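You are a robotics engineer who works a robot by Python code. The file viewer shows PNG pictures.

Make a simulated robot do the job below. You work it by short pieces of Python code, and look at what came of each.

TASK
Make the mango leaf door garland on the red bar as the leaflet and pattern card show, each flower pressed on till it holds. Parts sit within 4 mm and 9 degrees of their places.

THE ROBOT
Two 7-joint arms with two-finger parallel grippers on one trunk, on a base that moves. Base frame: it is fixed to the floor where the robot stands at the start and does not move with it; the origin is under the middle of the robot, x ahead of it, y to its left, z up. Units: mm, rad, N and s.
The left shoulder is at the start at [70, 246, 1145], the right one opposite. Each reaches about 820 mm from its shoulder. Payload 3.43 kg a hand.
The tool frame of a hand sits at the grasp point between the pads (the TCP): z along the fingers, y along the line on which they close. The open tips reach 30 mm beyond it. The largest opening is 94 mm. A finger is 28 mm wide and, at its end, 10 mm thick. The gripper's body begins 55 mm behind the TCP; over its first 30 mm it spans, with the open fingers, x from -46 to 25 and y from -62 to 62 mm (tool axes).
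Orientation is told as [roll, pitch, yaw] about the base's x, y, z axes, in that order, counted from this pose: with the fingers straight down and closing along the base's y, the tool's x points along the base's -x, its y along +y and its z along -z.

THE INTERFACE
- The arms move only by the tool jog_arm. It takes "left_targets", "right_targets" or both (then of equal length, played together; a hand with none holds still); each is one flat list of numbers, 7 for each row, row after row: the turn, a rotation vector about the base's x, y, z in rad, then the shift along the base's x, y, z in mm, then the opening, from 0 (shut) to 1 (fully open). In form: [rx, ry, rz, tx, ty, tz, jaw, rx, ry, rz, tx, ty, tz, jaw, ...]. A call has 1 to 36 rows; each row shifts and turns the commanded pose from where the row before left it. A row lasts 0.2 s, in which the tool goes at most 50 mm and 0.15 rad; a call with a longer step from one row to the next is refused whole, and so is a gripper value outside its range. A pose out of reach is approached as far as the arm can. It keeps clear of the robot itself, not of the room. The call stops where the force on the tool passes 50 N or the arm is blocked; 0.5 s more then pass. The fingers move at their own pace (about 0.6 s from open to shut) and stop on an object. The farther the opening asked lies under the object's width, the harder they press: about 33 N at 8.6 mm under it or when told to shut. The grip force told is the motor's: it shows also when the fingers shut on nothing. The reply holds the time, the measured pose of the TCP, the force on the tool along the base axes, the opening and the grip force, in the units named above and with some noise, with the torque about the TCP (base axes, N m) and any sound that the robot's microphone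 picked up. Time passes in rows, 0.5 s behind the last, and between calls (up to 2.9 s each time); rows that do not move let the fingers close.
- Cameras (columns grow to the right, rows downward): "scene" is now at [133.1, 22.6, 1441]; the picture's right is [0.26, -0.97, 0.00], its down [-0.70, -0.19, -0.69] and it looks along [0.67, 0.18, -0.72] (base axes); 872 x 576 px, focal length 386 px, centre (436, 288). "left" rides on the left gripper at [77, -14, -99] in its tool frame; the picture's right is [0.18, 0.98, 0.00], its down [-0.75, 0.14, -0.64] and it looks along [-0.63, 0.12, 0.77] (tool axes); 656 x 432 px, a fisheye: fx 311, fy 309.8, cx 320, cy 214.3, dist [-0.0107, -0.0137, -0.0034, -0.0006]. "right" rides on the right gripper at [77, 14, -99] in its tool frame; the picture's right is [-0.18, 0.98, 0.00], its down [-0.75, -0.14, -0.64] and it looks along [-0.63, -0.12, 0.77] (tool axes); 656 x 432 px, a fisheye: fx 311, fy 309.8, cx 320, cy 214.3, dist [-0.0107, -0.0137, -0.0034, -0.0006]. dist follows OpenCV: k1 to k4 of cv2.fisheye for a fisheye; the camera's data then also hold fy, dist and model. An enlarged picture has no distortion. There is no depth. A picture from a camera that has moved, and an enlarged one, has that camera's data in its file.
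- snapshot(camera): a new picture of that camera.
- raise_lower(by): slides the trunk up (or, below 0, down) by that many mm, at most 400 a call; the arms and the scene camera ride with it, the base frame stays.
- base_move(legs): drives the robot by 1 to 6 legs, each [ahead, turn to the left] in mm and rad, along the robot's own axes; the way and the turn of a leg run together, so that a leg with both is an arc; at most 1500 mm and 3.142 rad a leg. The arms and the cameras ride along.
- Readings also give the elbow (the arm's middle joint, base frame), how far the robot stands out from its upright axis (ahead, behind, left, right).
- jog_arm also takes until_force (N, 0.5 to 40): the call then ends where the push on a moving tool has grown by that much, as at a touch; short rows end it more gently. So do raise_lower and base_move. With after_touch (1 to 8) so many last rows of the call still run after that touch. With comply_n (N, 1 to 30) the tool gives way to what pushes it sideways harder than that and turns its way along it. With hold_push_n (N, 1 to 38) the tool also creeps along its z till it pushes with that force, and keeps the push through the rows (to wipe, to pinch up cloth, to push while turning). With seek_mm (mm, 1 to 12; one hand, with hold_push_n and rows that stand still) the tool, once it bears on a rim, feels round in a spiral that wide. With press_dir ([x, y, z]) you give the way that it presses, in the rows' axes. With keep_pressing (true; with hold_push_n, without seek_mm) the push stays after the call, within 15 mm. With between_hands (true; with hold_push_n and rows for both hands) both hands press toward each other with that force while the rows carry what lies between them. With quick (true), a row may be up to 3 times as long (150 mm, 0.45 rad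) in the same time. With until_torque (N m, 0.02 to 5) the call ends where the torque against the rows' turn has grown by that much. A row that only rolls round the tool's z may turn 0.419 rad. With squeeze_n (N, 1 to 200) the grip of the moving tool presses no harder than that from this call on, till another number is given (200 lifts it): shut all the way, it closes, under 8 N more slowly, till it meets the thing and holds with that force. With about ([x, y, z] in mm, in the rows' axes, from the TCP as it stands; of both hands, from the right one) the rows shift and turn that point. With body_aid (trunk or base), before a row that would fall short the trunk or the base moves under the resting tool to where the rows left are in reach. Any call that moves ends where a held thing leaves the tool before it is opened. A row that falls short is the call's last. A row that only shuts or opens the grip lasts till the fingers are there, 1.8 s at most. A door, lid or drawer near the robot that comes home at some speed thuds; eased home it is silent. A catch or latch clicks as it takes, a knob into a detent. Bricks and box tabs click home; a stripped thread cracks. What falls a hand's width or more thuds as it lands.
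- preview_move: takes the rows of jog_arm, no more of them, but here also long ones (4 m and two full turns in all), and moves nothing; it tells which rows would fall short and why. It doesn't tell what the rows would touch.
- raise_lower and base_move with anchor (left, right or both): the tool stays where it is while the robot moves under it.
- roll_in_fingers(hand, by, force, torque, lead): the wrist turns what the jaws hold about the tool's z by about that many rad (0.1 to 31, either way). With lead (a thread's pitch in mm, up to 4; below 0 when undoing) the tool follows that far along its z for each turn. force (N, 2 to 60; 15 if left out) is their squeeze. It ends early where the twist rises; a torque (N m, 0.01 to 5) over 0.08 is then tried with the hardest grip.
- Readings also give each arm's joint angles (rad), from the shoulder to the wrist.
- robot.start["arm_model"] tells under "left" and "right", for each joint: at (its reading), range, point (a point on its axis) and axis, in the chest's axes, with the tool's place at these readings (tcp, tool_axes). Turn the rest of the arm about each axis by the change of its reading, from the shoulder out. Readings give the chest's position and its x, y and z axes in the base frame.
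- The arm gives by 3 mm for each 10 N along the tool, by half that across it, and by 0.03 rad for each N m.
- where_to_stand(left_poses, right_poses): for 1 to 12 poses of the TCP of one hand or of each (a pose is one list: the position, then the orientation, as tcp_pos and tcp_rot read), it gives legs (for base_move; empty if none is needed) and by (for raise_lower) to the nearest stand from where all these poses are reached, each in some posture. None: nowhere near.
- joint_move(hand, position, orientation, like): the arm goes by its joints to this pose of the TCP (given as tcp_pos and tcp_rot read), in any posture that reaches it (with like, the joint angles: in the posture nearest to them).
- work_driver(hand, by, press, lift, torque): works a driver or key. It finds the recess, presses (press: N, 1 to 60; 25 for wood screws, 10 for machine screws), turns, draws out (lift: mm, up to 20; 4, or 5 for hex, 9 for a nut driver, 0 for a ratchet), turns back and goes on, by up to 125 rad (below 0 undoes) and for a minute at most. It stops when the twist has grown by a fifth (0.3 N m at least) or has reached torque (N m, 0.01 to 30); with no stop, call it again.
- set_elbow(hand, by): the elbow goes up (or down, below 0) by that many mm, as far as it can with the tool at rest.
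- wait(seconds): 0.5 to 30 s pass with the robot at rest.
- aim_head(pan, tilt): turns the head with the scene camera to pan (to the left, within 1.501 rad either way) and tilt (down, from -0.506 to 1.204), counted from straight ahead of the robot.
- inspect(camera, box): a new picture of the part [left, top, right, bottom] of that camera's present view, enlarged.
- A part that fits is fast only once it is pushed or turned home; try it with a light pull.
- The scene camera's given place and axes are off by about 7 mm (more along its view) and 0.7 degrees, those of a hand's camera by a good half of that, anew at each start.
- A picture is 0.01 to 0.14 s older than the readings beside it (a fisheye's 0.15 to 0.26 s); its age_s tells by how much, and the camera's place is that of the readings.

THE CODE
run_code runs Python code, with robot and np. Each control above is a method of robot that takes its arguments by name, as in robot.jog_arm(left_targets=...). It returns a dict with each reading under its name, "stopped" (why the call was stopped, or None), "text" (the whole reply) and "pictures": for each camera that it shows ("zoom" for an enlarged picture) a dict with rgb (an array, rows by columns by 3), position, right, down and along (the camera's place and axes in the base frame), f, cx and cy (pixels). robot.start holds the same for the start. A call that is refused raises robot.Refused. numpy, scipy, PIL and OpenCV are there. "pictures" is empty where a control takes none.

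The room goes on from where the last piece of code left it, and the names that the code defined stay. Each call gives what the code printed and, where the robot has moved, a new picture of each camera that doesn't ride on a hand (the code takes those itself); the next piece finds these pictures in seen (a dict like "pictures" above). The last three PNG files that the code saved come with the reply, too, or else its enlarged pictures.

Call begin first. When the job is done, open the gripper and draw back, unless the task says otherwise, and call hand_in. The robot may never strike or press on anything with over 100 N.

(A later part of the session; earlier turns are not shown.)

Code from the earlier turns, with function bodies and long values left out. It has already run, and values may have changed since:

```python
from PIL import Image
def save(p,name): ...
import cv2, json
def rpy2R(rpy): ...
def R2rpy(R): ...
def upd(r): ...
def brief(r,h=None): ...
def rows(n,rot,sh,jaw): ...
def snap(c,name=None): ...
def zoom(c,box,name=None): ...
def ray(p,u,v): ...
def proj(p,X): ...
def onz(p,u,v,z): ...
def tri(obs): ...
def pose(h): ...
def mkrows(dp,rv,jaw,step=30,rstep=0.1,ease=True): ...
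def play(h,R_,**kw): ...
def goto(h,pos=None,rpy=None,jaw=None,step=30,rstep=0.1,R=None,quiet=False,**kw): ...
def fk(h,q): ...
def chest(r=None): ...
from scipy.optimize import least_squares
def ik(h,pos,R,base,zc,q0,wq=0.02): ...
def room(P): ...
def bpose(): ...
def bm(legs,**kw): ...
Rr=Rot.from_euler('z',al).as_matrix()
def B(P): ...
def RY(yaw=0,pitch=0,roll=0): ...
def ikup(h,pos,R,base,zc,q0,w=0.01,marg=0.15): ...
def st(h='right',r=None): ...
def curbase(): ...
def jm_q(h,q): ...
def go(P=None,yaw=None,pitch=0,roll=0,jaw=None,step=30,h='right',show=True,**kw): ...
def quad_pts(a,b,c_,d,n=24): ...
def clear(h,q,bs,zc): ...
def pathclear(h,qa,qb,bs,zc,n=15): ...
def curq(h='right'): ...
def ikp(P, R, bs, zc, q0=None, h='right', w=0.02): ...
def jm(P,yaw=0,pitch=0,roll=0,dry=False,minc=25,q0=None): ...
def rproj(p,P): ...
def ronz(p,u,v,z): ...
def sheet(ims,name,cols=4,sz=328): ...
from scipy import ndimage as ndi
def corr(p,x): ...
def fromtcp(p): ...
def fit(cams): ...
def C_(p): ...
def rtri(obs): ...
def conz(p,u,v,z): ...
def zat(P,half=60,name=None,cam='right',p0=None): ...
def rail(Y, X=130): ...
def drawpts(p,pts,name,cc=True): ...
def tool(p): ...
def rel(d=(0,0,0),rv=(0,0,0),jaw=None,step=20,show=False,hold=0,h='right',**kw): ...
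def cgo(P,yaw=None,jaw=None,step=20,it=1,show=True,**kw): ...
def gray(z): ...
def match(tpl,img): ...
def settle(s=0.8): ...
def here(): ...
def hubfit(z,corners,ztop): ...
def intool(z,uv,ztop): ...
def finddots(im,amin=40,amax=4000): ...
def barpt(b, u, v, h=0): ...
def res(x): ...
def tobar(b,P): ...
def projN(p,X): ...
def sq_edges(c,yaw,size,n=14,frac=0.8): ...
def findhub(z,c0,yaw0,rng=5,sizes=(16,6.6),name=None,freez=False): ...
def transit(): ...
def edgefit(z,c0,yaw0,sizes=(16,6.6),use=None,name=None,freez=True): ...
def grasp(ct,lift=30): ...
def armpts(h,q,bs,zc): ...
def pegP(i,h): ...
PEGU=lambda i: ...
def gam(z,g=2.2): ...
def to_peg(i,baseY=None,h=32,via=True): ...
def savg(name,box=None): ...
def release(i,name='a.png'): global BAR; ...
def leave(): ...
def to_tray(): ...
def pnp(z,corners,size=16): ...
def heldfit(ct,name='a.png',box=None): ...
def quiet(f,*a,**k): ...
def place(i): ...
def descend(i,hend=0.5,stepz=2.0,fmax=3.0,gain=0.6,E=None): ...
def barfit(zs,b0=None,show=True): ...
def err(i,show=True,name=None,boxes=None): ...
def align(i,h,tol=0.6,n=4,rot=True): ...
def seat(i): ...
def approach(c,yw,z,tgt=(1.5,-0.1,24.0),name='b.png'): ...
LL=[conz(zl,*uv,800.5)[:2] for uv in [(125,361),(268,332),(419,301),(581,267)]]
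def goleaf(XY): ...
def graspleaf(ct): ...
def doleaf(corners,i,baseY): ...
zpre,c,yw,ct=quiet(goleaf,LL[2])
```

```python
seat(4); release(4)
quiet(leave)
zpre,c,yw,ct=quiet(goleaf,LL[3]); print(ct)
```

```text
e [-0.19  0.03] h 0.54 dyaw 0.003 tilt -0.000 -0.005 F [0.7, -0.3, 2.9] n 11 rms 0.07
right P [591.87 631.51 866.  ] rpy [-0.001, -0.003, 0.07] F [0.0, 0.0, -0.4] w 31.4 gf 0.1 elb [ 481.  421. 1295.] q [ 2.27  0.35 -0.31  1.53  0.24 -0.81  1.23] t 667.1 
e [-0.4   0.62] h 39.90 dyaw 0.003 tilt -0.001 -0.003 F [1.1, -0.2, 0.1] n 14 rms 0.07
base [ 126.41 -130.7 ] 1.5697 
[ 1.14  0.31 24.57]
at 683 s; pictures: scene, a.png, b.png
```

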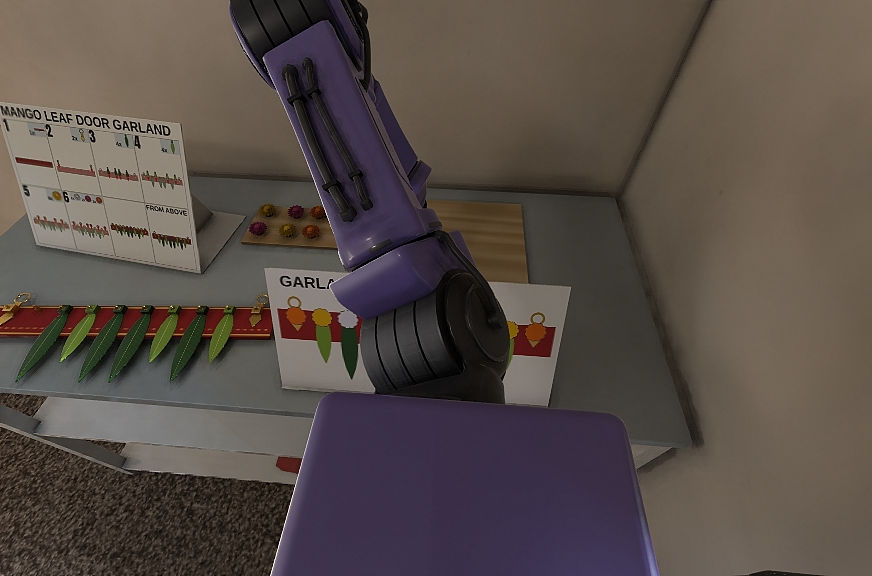

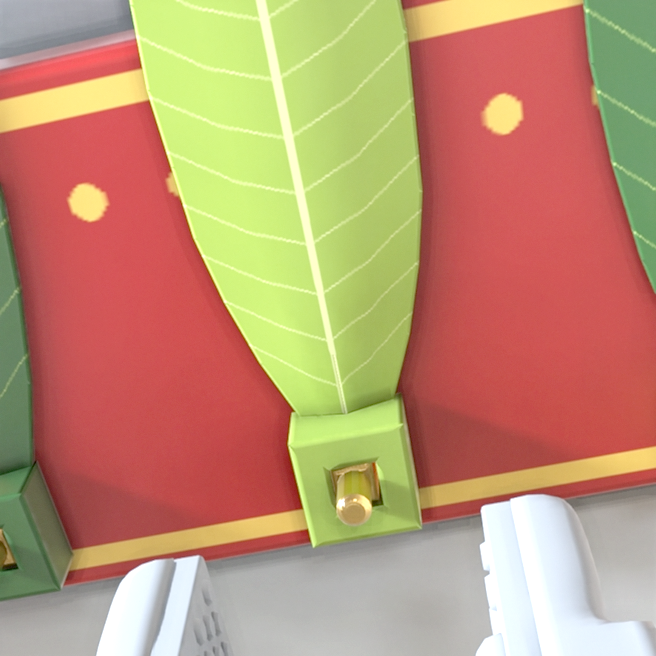

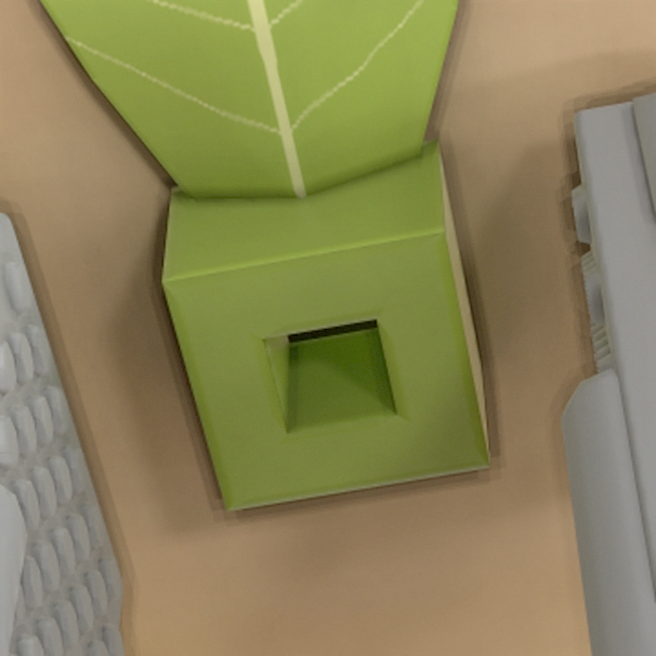

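```python
E=doleaf([(162,281),(445,230),(490,468),(228,512)],2,230)
```

```text
pnp [761.48  19.83 800.21] in tool [ 1.53  0.43 23.95] dyaw 0.006 res [ 0.   0.5  0.   0.6  1.  -0.7 -1.1 -0.5]
right P [763.    20.55 861.8 ] rpy [-0.001, -0.005, -0.004] F [-0.6, 1.1, 0.0] w 14.9 gf 32.8 elb [ 564.   74. 1319.] q [ 2.51  0.62 -1.22  1.91  0.95 -0.69 -0.18] t 686.0 
hub [761.83  20.02 837.03] yaw -0.007 score 5.35
edge [761.83  19.98 837.03] yaw -0.009 in tool [ 1.53 -0.08 23.95] dyaw -0.005 score 3.95
[ 1.53 -0.13 33.95]
base [127.34 225.72] 1.5707 
e [1.67 0.07] h 32.99 dyaw -0.000 tilt -0.001 0.003 F [0.0, 0.0, -0.3] n 8 rms 0.06
e [0.28 0.2 ] h 22.99 dyaw -0.000 tilt -0.002 -0.004 F [-0.3, 0.1, -1.0] n 9 rms 0.06
e [0.24 0.27] h 20.81 dyaw -0.000 tilt -0.002 -0.003 F [-0.7, -0.2, 0.5] n 9 rms 0.06
e [-0.11 -0.39] h 18.50 dyaw -0.000 tilt -0.002 -0.006 F [0.2, 0.0, -0.2] n 9 rms 0.06
e [-0.18 -0.26] h 16.22 dyaw -0.000 tilt -0.003 -0.005 F [-0.8, 0.0, 0.8] n 9 rms 0.06
e [-0.27 -0.08] h 14.06 dyaw -0.000 tilt -0.002 -0.002 F [-0.7, 1.4, 0.0] n 9 rms 0.06
e [0.1  0.01] h 12.19 dyaw -0.001 tilt -0.002 -0.004 F [-0.8, -0.2, 0.4] n 9 rms 0.06
e [-0.01  0.11] h 10.91 dyaw -0.000 tilt -0.001 -0.002 F [-0.3, 0.0, -0.1] n 9 rms 0.06
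e [-0.1  -0.12] h 10.34 dyaw -0.000 tilt -0.002 -0.005 F [-0.7, -0.3, 0.8] n 9 rms 0.06
e [-0.09 -0.26] h 8.06 dyaw -0.000 tilt -0.002 -0.005 F [-1.0, -1.0, -0.2] n 8 rms 0.07
e [-0.2  -0.24] h 6.81 dyaw -0.000 tilt -0.002 -0.004 F [-1.5, -0.7, 0.8] n 8 rms 0.06
e [-0.17 -0.25] h 4.77 dyaw -0.000 tilt -0.000 -0.003 F [0.1, -0.2, 0.4] n 8 rms 0.06
e [-0.19 -0.27] h 3.69 dyaw -0.000 tilt 0.000 -0.004 F [-0.5, -0.7, -0.2] n 8 rms 0.06
e [ 0.17 -0.26] h 1.77 dyaw -0.000 tilt -0.002 -0.005 F [-0.7, 0.0, 0.5] n 8 rms 0.06
e [ 0.11 -0.28] h 1.06 dyaw -0.000 tilt 0.000 -0.004 F [-0.4, 0.7, 1.1] n 8 rms 0.05
e [ 0.1  -0.28] h 1.05 dyaw -0.000 tilt 0.001 -0.004 F [0.6, -0.6, 2.3] n 8 rms 0.05
e [ 0.08 -0.29] h 1.03 dyaw 0.000 tilt 0.002 -0.004 F [0.4, -0.6, 5.1] n 8 rms 0.06
at 716 s; pictures: scene, c.png, a.png, b.png
```

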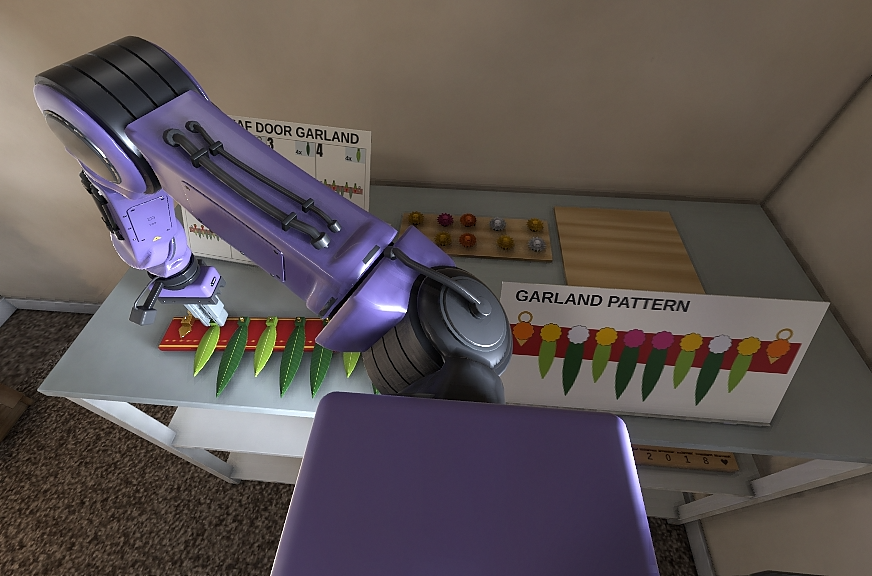

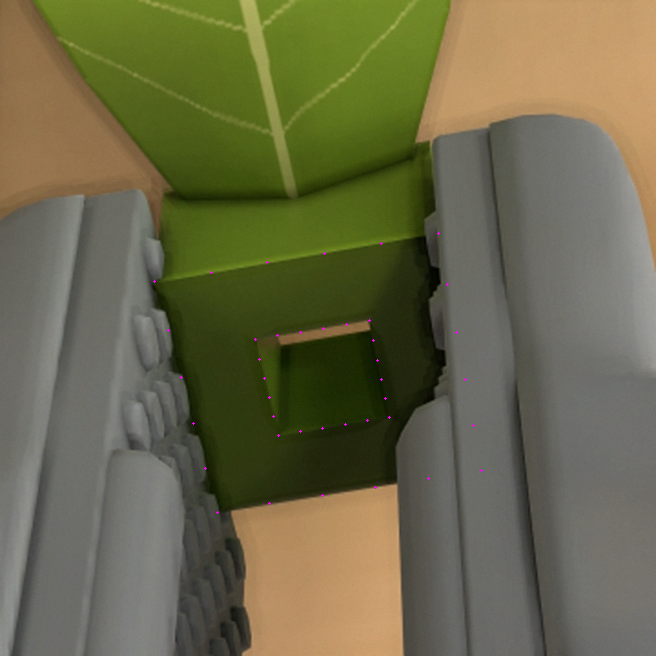

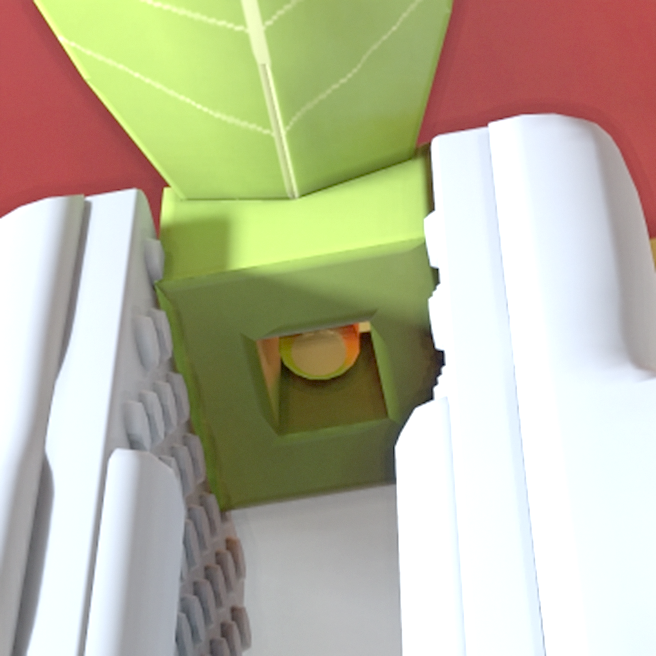

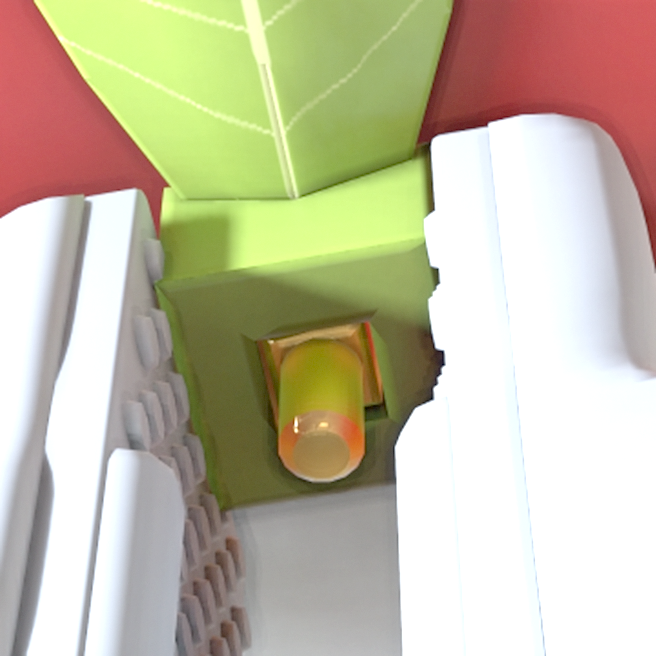

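```python
release(2)
r=rel((0,0,50),step=20); quiet(transit)
rail(0,X=126)
snap('right','b.png')
QF=np.array([2.5,0.9,-1.0,1.4,0.6,-1.0,0.3])
jm((700,300,1060),q0=QF); settle(); pf0=snap('right')
jm((830,250,960),q0=QF); settle(); pf1=snap('right','c.png')
```

```text
right P [585.13 739.2  866.1 ] rpy [0.001, -0.004, 0.068] F [-0.2, -0.4, 0.0] w 31.0 gf 0.1 elb [ 476.  524. 1291.] q [ 2.25  0.34 -0.29  1.5   0.23 -0.81  1.26] t 719.0 
e [0.28 0.05] h 38.96 dyaw -0.000 tilt 0.001 -0.003 F [0.1, 0.3, 0.6] n 9 rms 0.05
base [124.82   2.51] 1.5633 
jm q [ 2.61  0.   -1.15  1.89  0.91 -1.27  0.54] e 0.0 elb [ 401.  228. 1386.] {'card': 145, 'cardback': 162, 'leaflet': 157, 'back': 293, 'side': 481, 'tcpz': 1054}
right P [ 699.29  299.93 1060.1 ] rpy [0.004, 0.0, 0.001] F [-0.3, -0.4, -0.8] w 31.0 gf 0.1 elb [ 400.  227. 1386.] q [ 2.6   0.01 -1.15  1.89  0.92 -1.27  0.53] t 726.1 
jm q [ 2.48  0.53 -1.17  1.53  0.82 -1.12  0.35] e 0.0 elb [ 543.  221. 1323.] {'card': 146, 'cardback': 163, 'leaflet': 116, 'back': 163, 'side': 480, 'tcpz': 960}
right P [830.08 249.42 960.9 ] rpy [-0.0, 0.001, -0.0] F [-0.1, 0.2, -0.7] w 31.0 gf 0.1 elb [ 543.  226. 1319.] q [ 2.46  0.53 -1.18  1.52  0.86 -1.13  0.34] t 728.6
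at 729 s; pictures: scene, a.png, b.png, c.png
```

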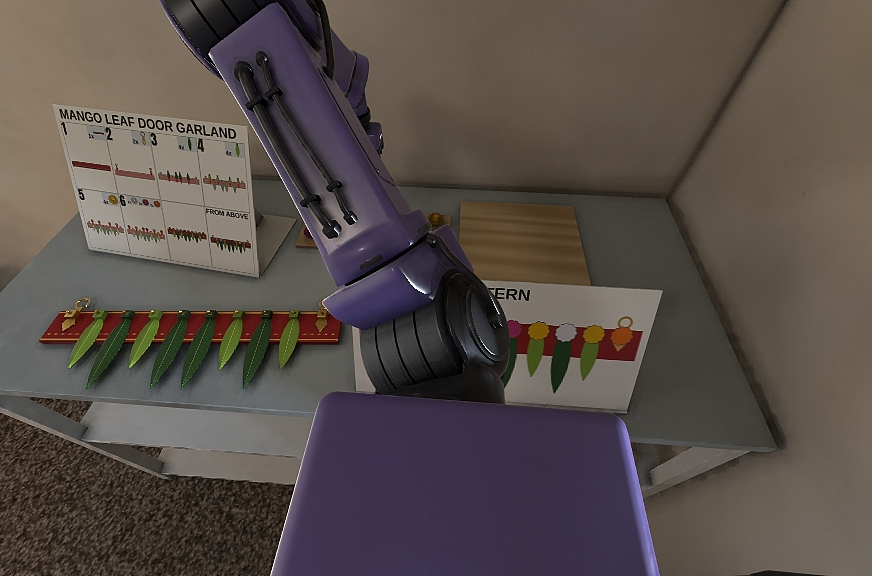

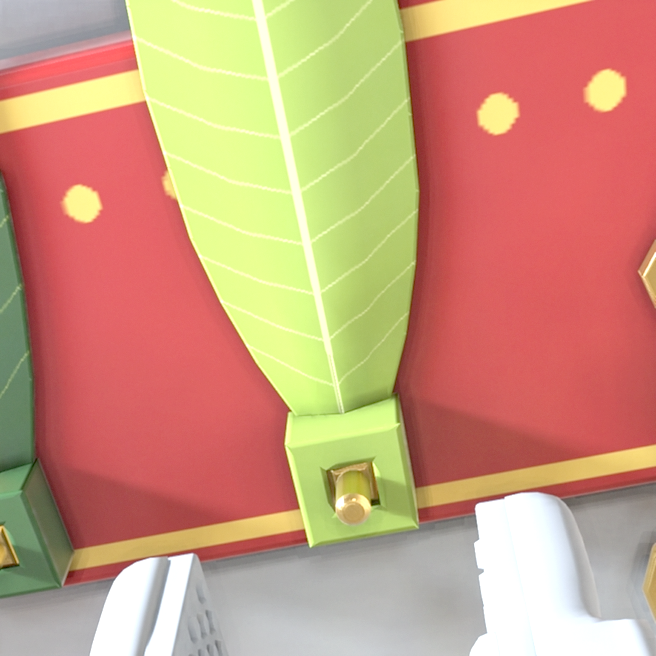

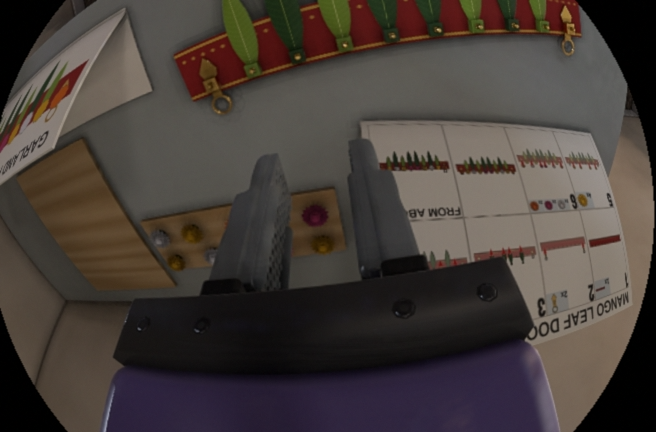

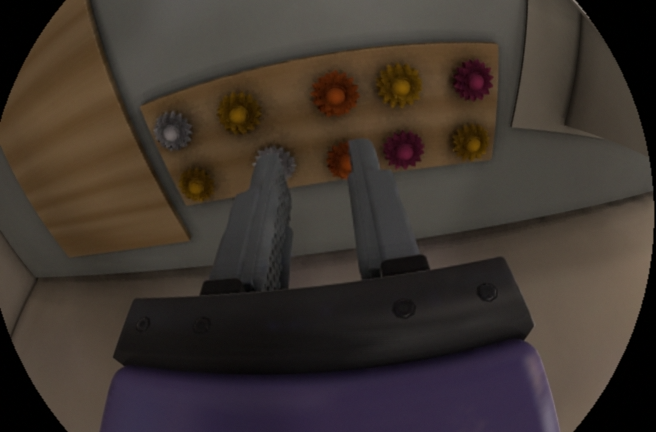

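```python
FL={n:conz(pf1,*uv,812)[:2] for n,uv in dict(w1=(171,133),y1=(239,116),o1=(335,96),y2=(401,87),m1=(476,81),y3=(196,188),w2=(272,165),o2=(346,162),m2=(405,151),y4=(473,145)).items()}
for k,v in FL.items(): print(k,v)
X,Y=FL['y1']
r=rel(jaw=0.6)
jm((X+5,Y,880),q0=QF); settle(); zf1=zat((X,Y,805),45); Image.fromarray(gam(zf1)).save('a.png')
jm((X-45,Y,880),q0=QF); settle(); zf2=zat((X,Y,805),45); Image.fromarray(gam(zf2)).save('b.png')
jm((X-15,Y,845),pitch=-0.55,q0=QF); settle(); zf3=zat((X,Y,803),45); Image.fromarray(gam(zf3)).save('c.png')
```

```text
w1 [832.59 111.22]
y1 [834.55 180.14]
o1 [834.46 262.44]
y2 [834.61 317.22]
m1 [834.37 385.98]
y3 [896.43 110.88]
w2 [888.21 194.93]
o2 [898.36 261.74]
m2 [895.94 316.68]
y4 [898.47 385.35]
jm q [ 2.48  0.74 -1.19  1.56  0.8  -0.9   0.11] e 0.0 elb [ 588.  197. 1291.] {'card': 151, 'cardback': 152, 'leaflet': 129, 'back': 153, 'side': 480, 'tcpz': 880}
right P [839.37 180.3  880.5 ] rpy [0.002, 0.001, -0.0] F [-0.3, -0.3, 0.4] w 56.0 gf 0.0 elb [ 587.  202. 1288.] q [ 2.46  0.73 -1.19  1.55  0.83 -0.92  0.1 ] t 731.2 
jm q [ 2.49  0.61 -1.19  1.79  0.88 -0.81 -0.01] e 0.0 elb [ 560.  213. 1313.] {'card': 101, 'cardback': 103, 'leaflet': 202, 'back': 153, 'side': 481, 'tcpz': 879}
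right P [790.08 179.8  880.  ] rpy [0.002, 0.001, -0.0] F [-0.3, -0.2, 0.8] w 56.0 gf 0.0 elb [ 562.  207. 1314.] q [ 2.52  0.62 -1.19  1.78  0.83 -0.79  0.02] t 733.2 
jm q [ 2.47  0.64 -1.05  1.99 -0.34  0.24  0.73] e 0.0 elb [ 566.  215. 1303.] {'card': 83, 'cardback': 79, 'leaflet': 203, 'back': 204, 'side': 481, 'tcpz': 845}
right P [818.55 179.76 844.9 ] rpy [-0.001, -0.548, -0.001] F [0.2, 0.0, 0.4] w 56.0 gf 0.1 elb [ 565.  216. 1304.] q [ 2.46  0.64 -1.04  1.99 -0.34  0.23  0.74] t 736.0
at 737 s; pictures: scene, a.png, b.png, c.png
```

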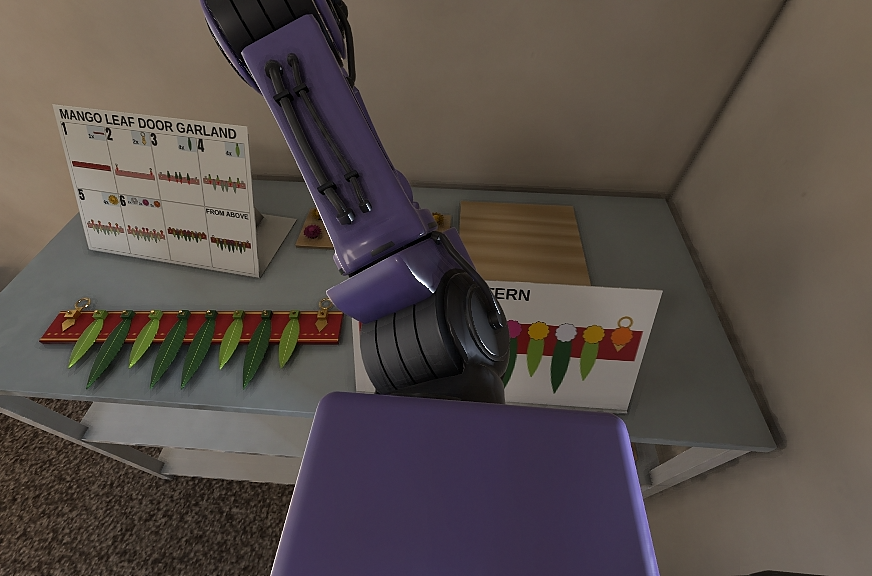

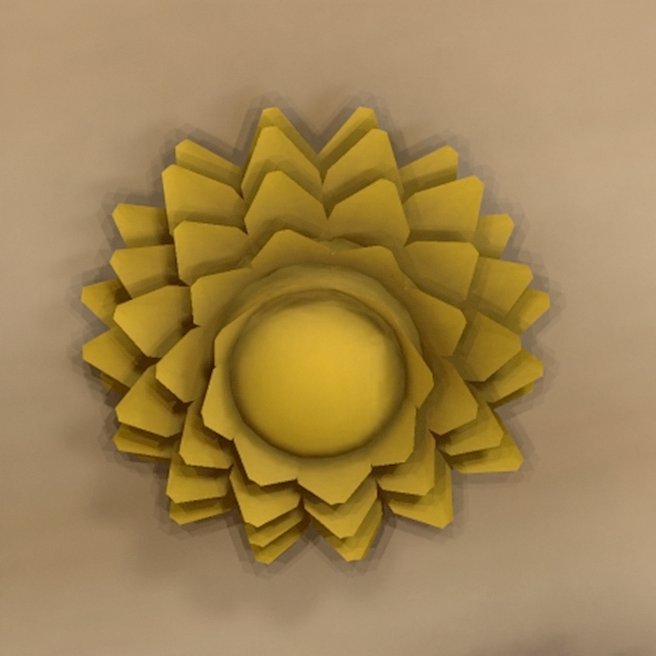

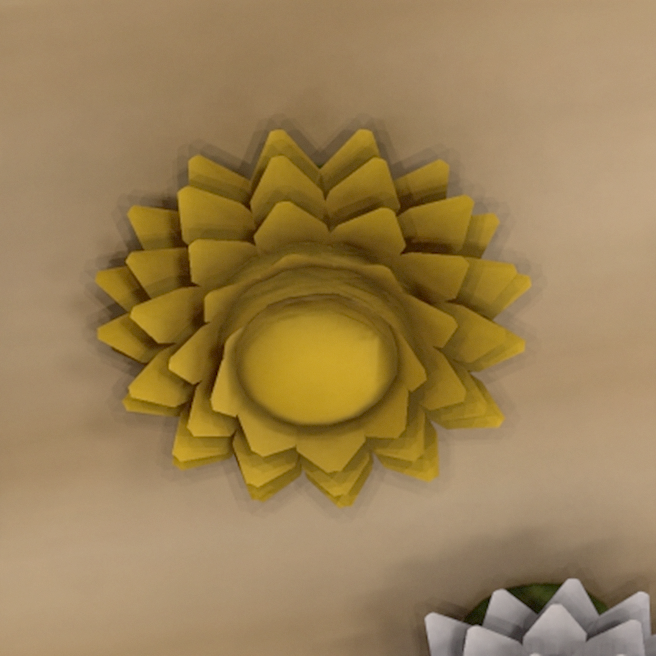

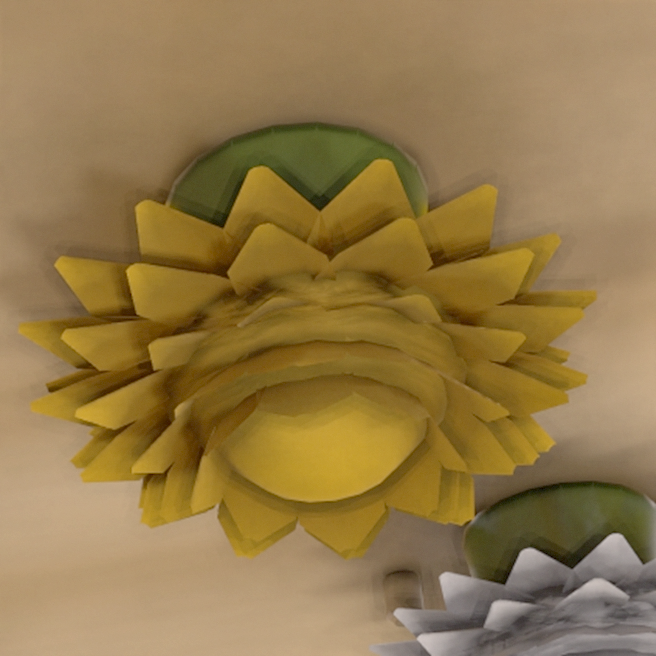

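```python
for n,a,b,c_ in [('L1 a',(270,108),(278,130),(258,166)),('L1 b',(367,108),(364,130),(382,160)),('L2 a',(269,127),(278,156),(268,223)),('L2 b',(378,129),(376,158),(408,218)),('left1',(82,293),(97,274),(20,328)),('right1',(550,300),(531,281),(597,296))]:
    print(n,*rtri([(zf1,*a),(zf2,*b),(zf3,*c_)]))
print('dome',*rtri([(zf1,318,374),(zf2,317,361)]))
print('dome L',*rtri([(zf1,231,378),(zf2,237,366)]),'R',*rtri([(zf1,405,368),(zf2,398,355)]))
for uv in [(171,190),(230,137),(310,122),(380,137),(427,195)]: print('foot',conz(zf3,*uv,790.5))
print('pin',conz(zf3,402,573,790.5))
z=zat((893,186,797),40); Image.fromarray(gam(z)[::-1,::-1]).save('a.png')
z=zat((860,260,797),70); Image.fromarray(gam(z)[::-1,::-1]).save('b.png')
```

```text
L1 a [814.09 179.28 802.39] [0.4, 0.63, 0.25]
L1 b [815.54 187.03 802.55] [0.42, 0.65, 0.29]
L2 a [814.32 179.32 806.54] [0.43, 0.61, 0.26]
L2 b [816.07 187.93 806.8 ] [0.42, 0.63, 0.27]
left1 [826.1  159.72 802.58] [0.44, 0.66, 0.25]
right1 [834.53 199.85 802.83] [0.37, 0.67, 0.4]
dome [835.61 179.03 807.76] [0.1, 0.1]
dome L [834.2  171.58 808.5 ] [0.1, 0.1] R [836.72 186.61 807.31] [0.14, 0.14]
foot [830.56 170.35 790.5 ]
foot [826.07 175.75 790.5 ]
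foot [826.12 181.5  790.5 ]
foot [829.13 186.03 790.5 ]
foot [836.68 188.44 790.5 ]
pin [897.21 177.98 790.5 ]
at 737 s; pictures: a.png, b.png
```

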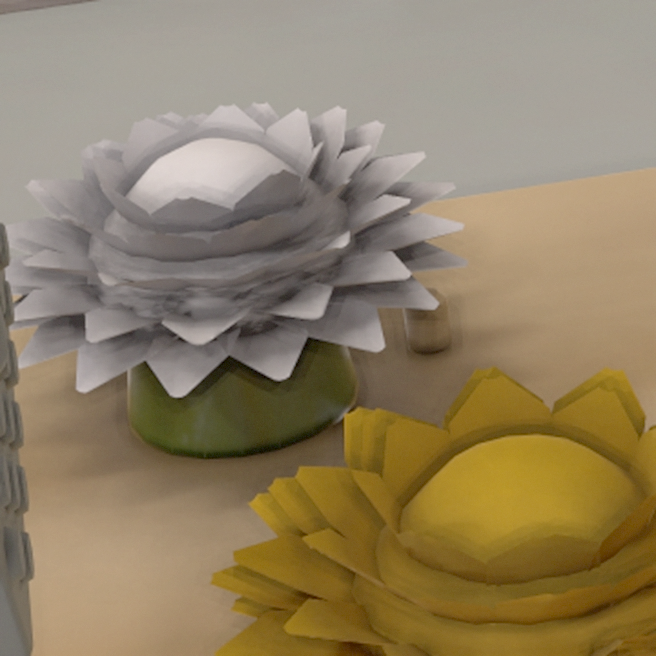

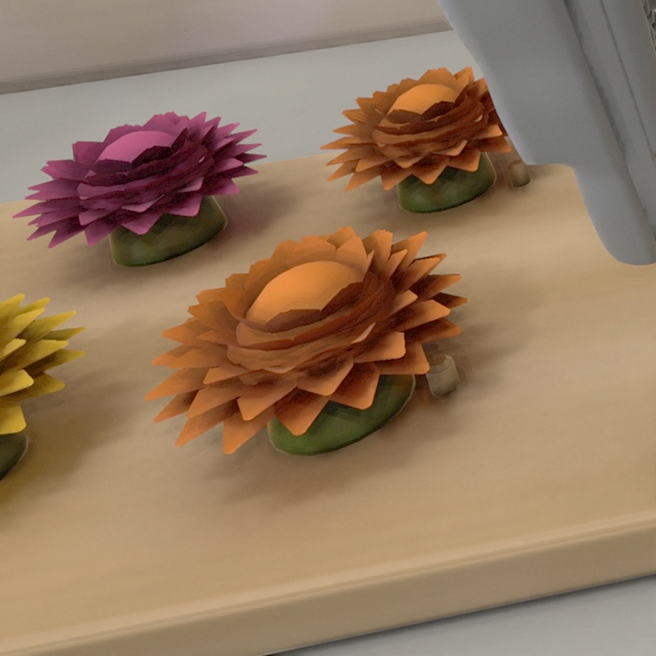

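```python
X,Y=834.3,179.3
jm((X,Y,880),q0=QF)
FV=[zf1,zf2]
for P,yaw in [((X,Y,865),0),((X+10,Y+10,865),0.8),((X-20,Y-20,865),0.8),((X,Y-15,865),1.5),((X+10,Y-10,865),-0.8),((X-20,Y+20,865),-0.8),((X-25,Y,865),0),((X,Y,860),0)]:
    r=go(P,yaw,show=False,step=20); settle(); FV.append(zat((X,Y,805),50))
st()
def chroma(im):
    f=cv2.GaussianBlur(im,(0,0),1.0).astype(float)+1; s=f.sum(2); return f[...,0]/s,f[...,1]/s,f[...,2]/s
r_,g_,b_=chroma(FV[-1]['rgb']); print('tray',r_[20,300],g_[20,300],b_[20,300],'yellow',r_[328,200],g_[328,200],b_[328,200])
sheet([gam(z) for z in FV],'a.png')
```

```text
jm q [ 2.48  0.73 -1.2   1.58  0.81 -0.89  0.09] e 0.0 elb [ 584.  199. 1293.] {'card': 83, 'cardback': 78, 'leaflet': 206, 'back': 159, 'side': 481, 'tcpz': 844}
right P [832.96 180.16 880.2 ] rpy [-0.003, 0.0, 0.002] F [-0.3, 0.2, -0.2] w 56.0 gf 0.1 elb [ 584.  197. 1291.] q [ 2.48  0.72 -1.19  1.58  0.8  -0.9   0.1 ] t 738.9 
right P [834.29 178.34 856.6 ] rpy [0.003, 0.001, 0.005] F [-0.1, -0.4, -1.2] w 56.0 gf 0.0 elb [ 588.  212. 1273.] q [ 2.39  0.75 -1.15  1.57  0.9  -0.88  0.03] t 763.9 
tray 0.45077720207253885 0.33678756476683935 0.21243523316062177 yellow 0.5490196078431373 0.38235294117647056 0.06862745098039216
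at 764 s; pictures: scene, a.png
```

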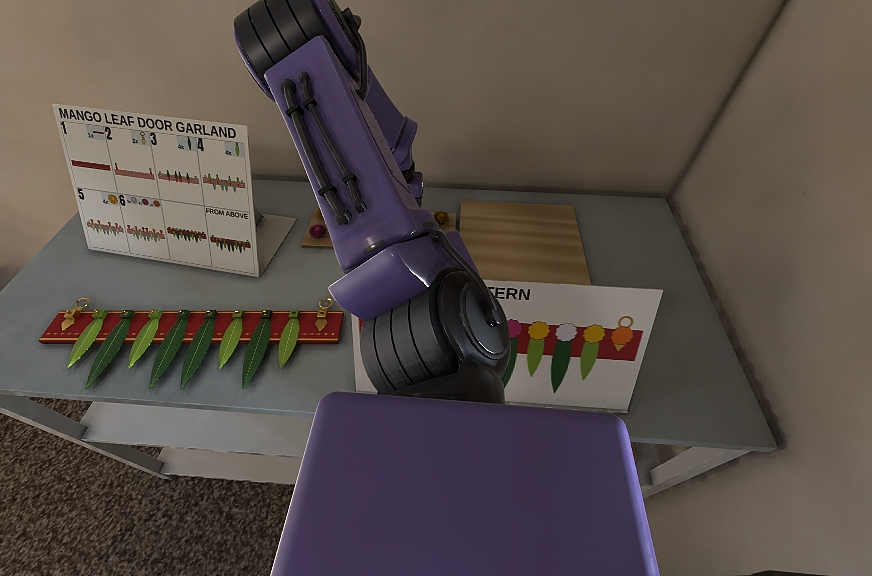

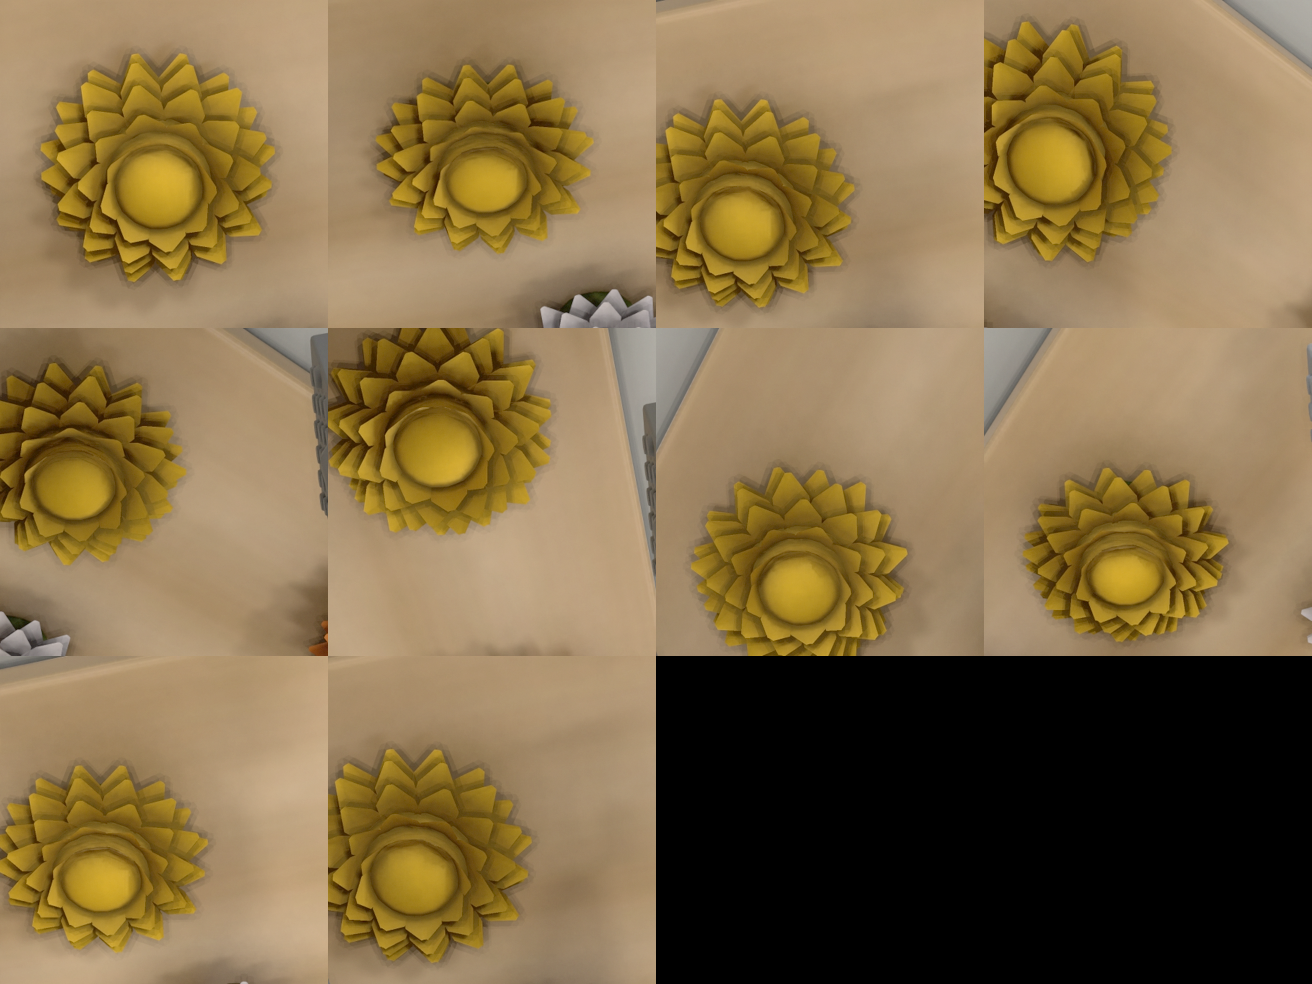

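```python
r=rel((0,0,60),step=20)
jm((830,250,960),q0=QF); settle(); pf2=snap('right','a.png')
za=zat((865,165,805),75,p0=pf2); Image.fromarray(gam(za)).save('b.png')
d=np.abs(pf2['rgb'].astype(int)-pf1['rgb'].astype(int)).astype(np.uint8)
Image.fromarray(np.hstack([gam(pf1)[30:230,120:520],gam(pf2)[30:230,120:520]])).resize((1600,400)).save('c.png')
bs,zc=curbase(); qa=np.array([2.46,0.64,-1.04,1.99,-0.34,0.23,0.74]); qb=np.array([2.48,0.73,-1.2,1.58,0.81,-0.89,0.09])
for s_ in np.linspace(0,1,6): print(armpts('right',qa+(qb-qa)*s_,bs,zc)[0][-2][0])
```

```text
jm q [ 2.48  0.53 -1.17  1.53  0.82 -1.12  0.35] e 0.0 elb [ 543.  221. 1322.] {'card': 149, 'cardback': 155, 'leaflet': 129, 'back': 158, 'side': 479, 'tcpz': 918}
right P [829.56 249.69 959.7 ] rpy [0.001, 0.001, 0.005] F [-0.1, 0.3, 0.8] w 56.0 gf 0.0 elb [ 544.  219. 1322.] q [ 2.5   0.54 -1.16  1.52  0.79 -1.11  0.36] t 766.9 
[821.69 180.36 835.28]
[835.05 155.15 840.25]
[839.13 141.03 844.8 ]
[838.11 139.96 849.84]
[835.91 151.71 857.37]
[835.3  174.05 869.89]
at 768 s; pictures: scene, a.png, b.png, c.png
```

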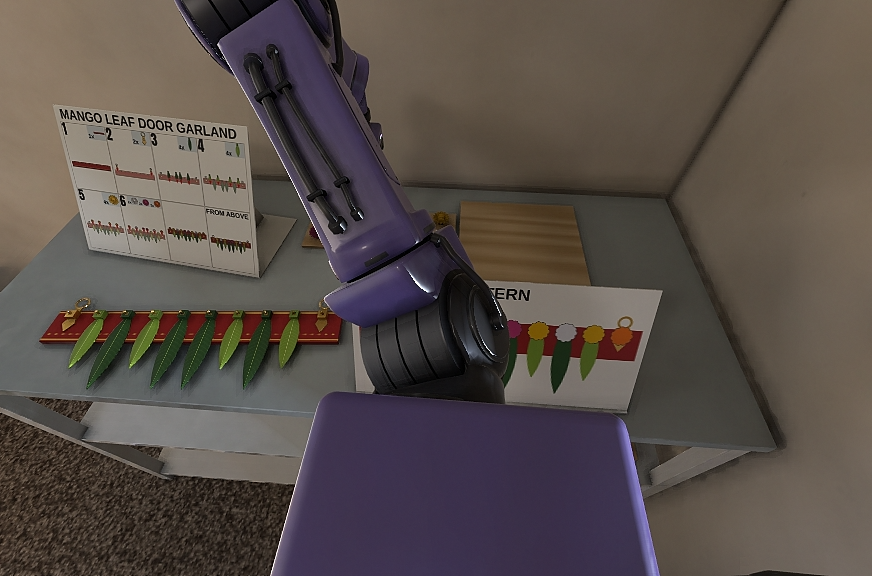

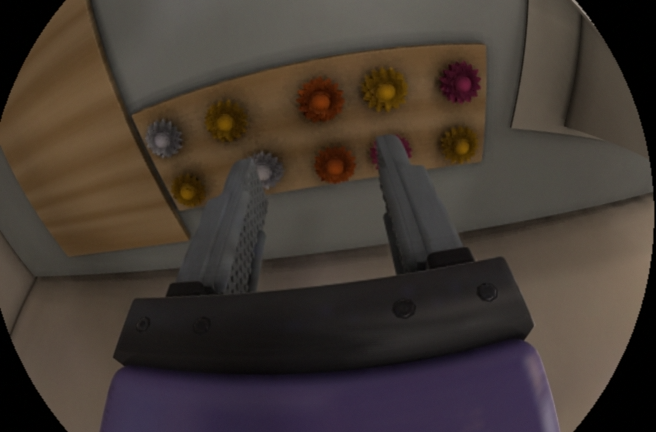

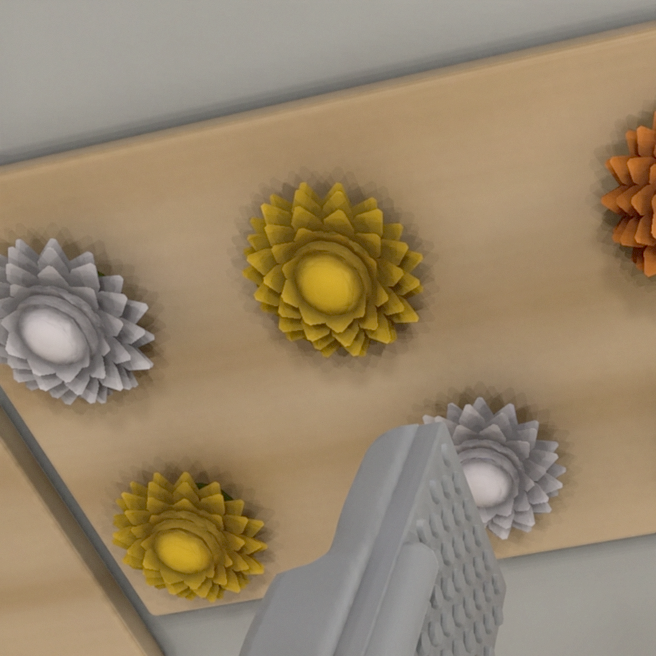

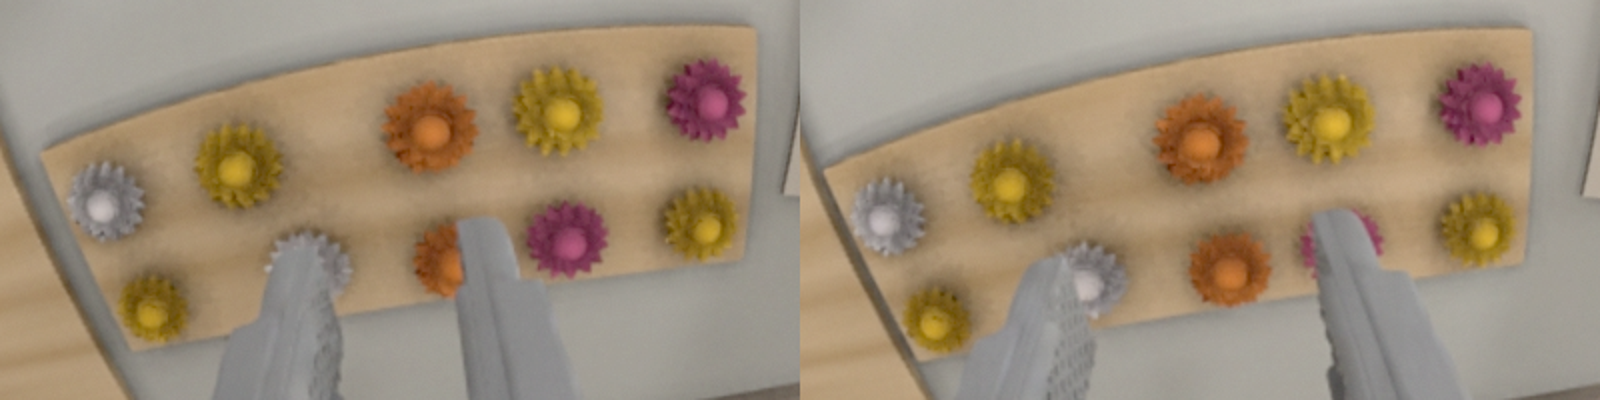

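```python
FL={n:conz(pf2,*uv,811)[:2] for n,uv in dict(w1=(161,141),y1=(225,123),o1=(320,102),y2=(386,91),m1=(464,84),y3=(187,192),w2=(263,173),o2=(335,167),y4=(462,147)).items()}
FL['m2']=(FL['y2']+FL['y4']-FL['m1'])
for k,v in FL.items(): print(k,v)
def flmask(z,col):
    r_,g_,b_=chroma(z['rgb']); v=z['rgb'].astype(float).sum(2)
    if col=='y': m=(b_<0.145)&(g_>0.33)&(r_>g_)
    elif col=='o': m=(r_>0.54)&(b_<0.16)
    elif col=='m': m=(g_<0.26)&(b_>0.2)
    elif col=='w': m=(b_>0.265)&(r_<0.41)
    return m
def fltips(z,c0,col,rmax=25):
    cc=C_(z); m=flmask(z,col)
    th=np.linspace(0,2*np.pi,60); ring=np.vstack([np.c_[c0[0]+rmax*np.cos(th),c0[1]+rmax*np.sin(th),np.full(60,c0[2]+h)] for h in (11,17)])
    roi=np.zeros(m.shape,np.uint8); cv2.fillConvexPoly(roi,cv2.convexHull(projN(cc,ring@Rr.T).astype(np.int32)),1)
    m=ndi.binary_opening(m&(roi>0),iterations=1); lab,n=ndi.label(m)
    m=lab==(np.argmax(np.bincount(lab.ravel())[1:])+1)
    cnt=max(cv2.findContours(m.astype(np.uint8),cv2.RETR_EXTERNAL,cv2.CHAIN_APPROX_NONE)[0],key=len)
    hull=cv2.convexHull(cnt)[:,0].astype(float)
    dr=ndi.distance_transform_edt(np.pad(roi,1))[1:-1,1:-1]
    hull=np.array([h for h in hull if dr[int(h[1]),int(h[0])]>4])
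    # merge neighbouring hull points into tips
    groups=[[hull[0]]]
    for h in hull[1:]:
        if np.linalg.norm(h-groups[-1][-1])<14: groups[-1].append(h)
        else: groups.append([h])
    ctr=hull.mean(0)
    return np.array([max(g,key=lambda h:np.linalg.norm(h-ctr)) for g in groups])
def flres(cc,tips,c,M):
    # c: foot centre (x,y,z); M: R1,h1,R2,h2 ; radial miss of each tip from the outer envelope
    out=[]
    for t in tips:
        o,d=ray(cc,*t); o=room(o); d=room(d)
        out.append(min(np.linalg.norm((o+d*(c[2]+h-o[2])/d[2]-c)[:2])-R for R,h in ((M[0],M[1]),(M[2],M[3]))))
    return np.array(out)
TP=[fltips(z,np.array([834.3,179.3,790]) if k<2 else np.array([839,167,790]),'y',27) for k,z in enumerate(FV)]
print([len(t) for t in TP])
def res(x):
    M=[x[0],12,x[1],x[2]]; out=[]; N=x[8:].reshape(-1,3)
    for k,(z,t) in enumerate(zip(FV,TP)):
        c=np.array([x[3],x[4],x[7]]) if k<2 else np.array([x[5],x[6],x[7]])
        out+=list(flres(C_(z),t,c+N[k],M)/0.12)+list(N[k]/0.6)
    return np.r_[out,(x[2]-16.2)/0.3]
s=least_squares(res,np.r_[20.5,20.2,16.2,834.3,179.3,839,167,790.5,np.zeros(3*len(FV))],loss='soft_l1')
print(s.x[:8],np.sqrt(np.mean(s.fun**2))); print(s.x[8:].reshape(-1,3).T)
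ims=[]
for z,t in zip(FV,TP):
    im=gam(z).copy()
    for u,v in t: cv2.circle(im,(int(u),int(v)),5,(255,0,255),2)
    ims.append(im)
sheet(ims,'a.png')
```

```text
w1 [838.84  96.71]
y1 [839.03 165.61]
o1 [838.49 249.41]
y2 [837.44 304.32]
m1 [837.25 374.23]
y3 [900.59  98.45]
w2 [896.27 184.14]
o2 [903.02 251.16]
y4 [900.11 373.93]
m2 [900.31 304.02]
[17, 16, 13, 13, 14, 14, 16, 21, 14, 13]
[ 20.85  19.39  17.43 834.26 178.86 839.9  163.73 790.3 ] 4.797199588810368
[[ 0.87 -0.87 -0.07  0.56 -0.36  0.45 -0.87 -0.03  0.77 -0.42]
 [-0.33  0.33 -0.21 -0.69 -1.14 -0.11  0.54 -0.13  2.17  0.64]
 [ 0.19  1.13 -0.88  0.24 -0.14  1.03 -0.7  -0.62  0.95 -0.67]]
at 768 s; pictures: a.png
```

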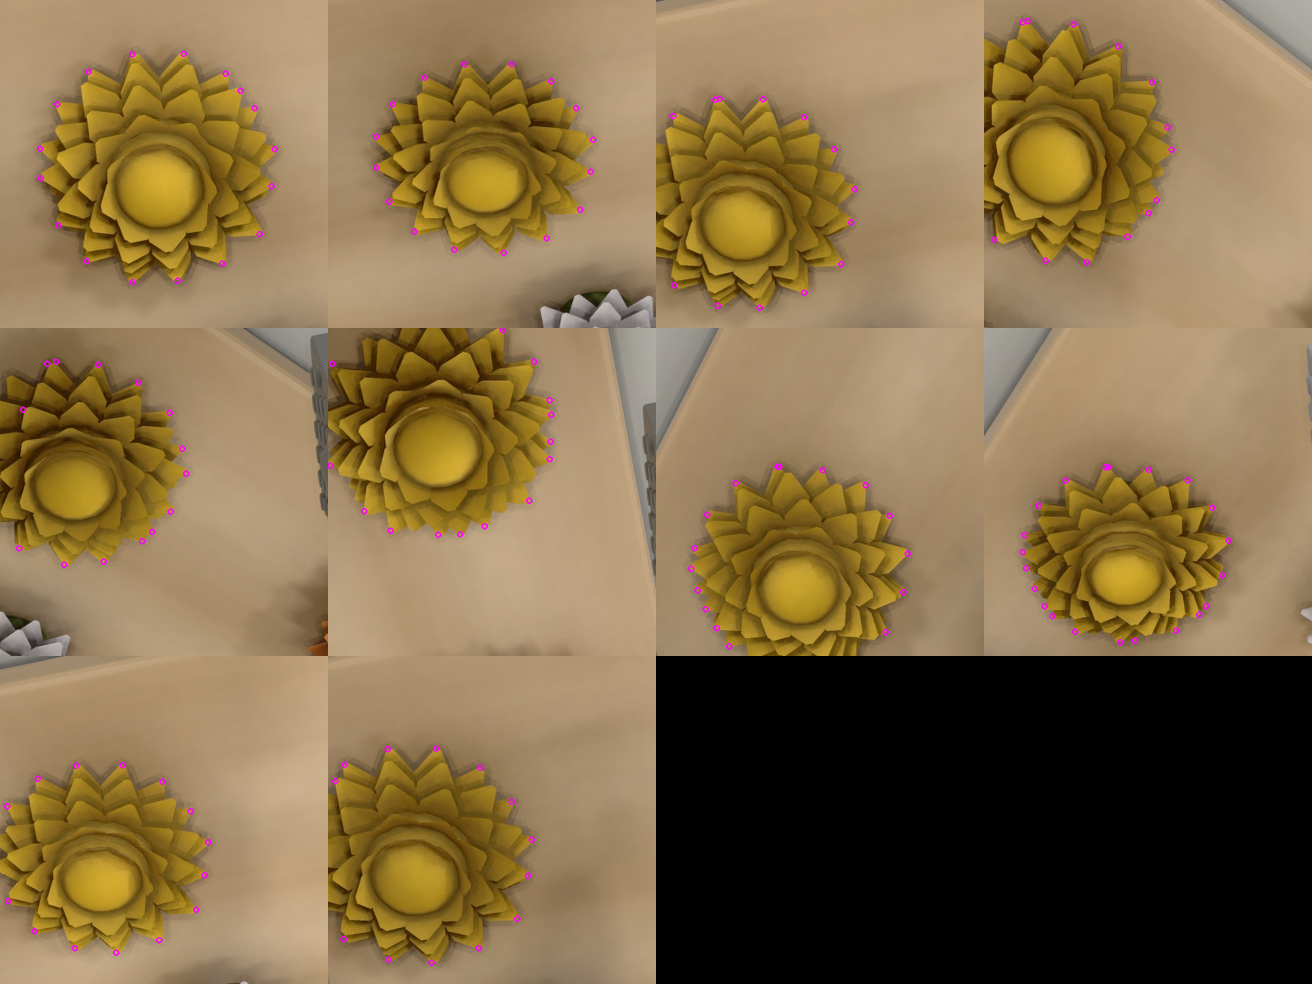

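```python
def flres(cc,tips,c,M):
    out=[]
    for t in tips:
        o,d=ray(cc,*t); o=room(o); d=room(d)
        out.append(min(np.linalg.norm((o+d*(c[2]+h-o[2])/d[2]-c)[:2])-R for R,h in M))
    return np.array(out)
x0=s.x.copy(); N=x0[8:].reshape(-1,3)
TP2=[]
for k,(z,t) in enumerate(zip(FV,TP)):
    c=np.array([x0[3],x0[4],x0[7]]) if k<2 else np.array([x0[5],x0[6],x0[7]])
    e=flres(C_(z),t,c+N[k],[(x0[0],12),(x0[1],x0[2])]); 
    ok=(np.abs(e)<0.9)&(t.min(1)>14)&(t.max(1)<642); TP2.append(t[ok])
def res(x):
    M=[(x[0],12),(x[1],x[2]),(x[8],x[9])]; out=[]; N=x[10:].reshape(-1,3)
    for k,(z,t) in enumerate(zip(FV,TP2)):
        c=np.array([x[3],x[4],x[7]]) if k<2 else np.array([x[5],x[6],x[7]])
        out+=list(flres(C_(z),t,c+N[k],M)/0.12)+list(N[k]/0.6)
    return np.r_[out,(x[2]-16.2)/0.3,(x[9]-20)/1]
s=least_squares(res,np.r_[20.8,20.2,16.2,834.3,179.3,839.9,163.7,790.3,17.5,20,x0[8:]],loss='soft_l1')
print(s.x[:10],np.sqrt(np.mean(s.fun**2))); N=s.x[10:].reshape(-1,3); print(N.T)
x=s.x; FM=[(x[0],12),(x[1],x[2]),(x[8],x[9])]
for k in (0,1,6,8): 
    c=np.array([x[3],x[4],x[7]]) if k<2 else np.array([x[5],x[6],x[7]]); print(flres(C_(FV[k]),TP2[k],c+N[k],FM))
```

```text
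[ 20.87  19.34  17.39 834.31 178.83 839.9  163.82 790.29  18.51  18.61] 2.163738200683994
[[ 0.88 -0.88 -0.08  0.55 -0.42  0.58 -0.86 -0.    0.85 -0.52]
 [-0.34  0.34 -0.37 -0.8  -1.39  0.29  0.47 -0.24  2.06  0.44]
 [ 0.09  1.07 -0.82  0.37  0.03  0.39 -0.62 -0.69  0.88 -0.54]]
[ 0.2   0.08 -0.41 -0.35  0.45  0.04 -0.06 -0.36  0.13  0.18 -0.14 -0.02  0.05 -0.04 -0.   -0.07]
[ 0.11 -0.2  -0.7   0.06  0.03  0.94  0.45  0.03 -0.27 -0.03 -0.06  0.04  0.19  0.1   0.06 -0.  ]
[ 0.04 -0.36  0.33 -0.47  0.06 -0.39  0.07  0.38 -0.28 -0.24  0.02  0.46 -0.08 -0.14  0.1   0.08]
[ 0.15 -0.11 -0.69  0.09 -0.28  0.92  0.3   0.04 -0.4   0.03 -0.05  0.15 -0.02]
at 768 s; pictures: none, as the robot has not moved
```

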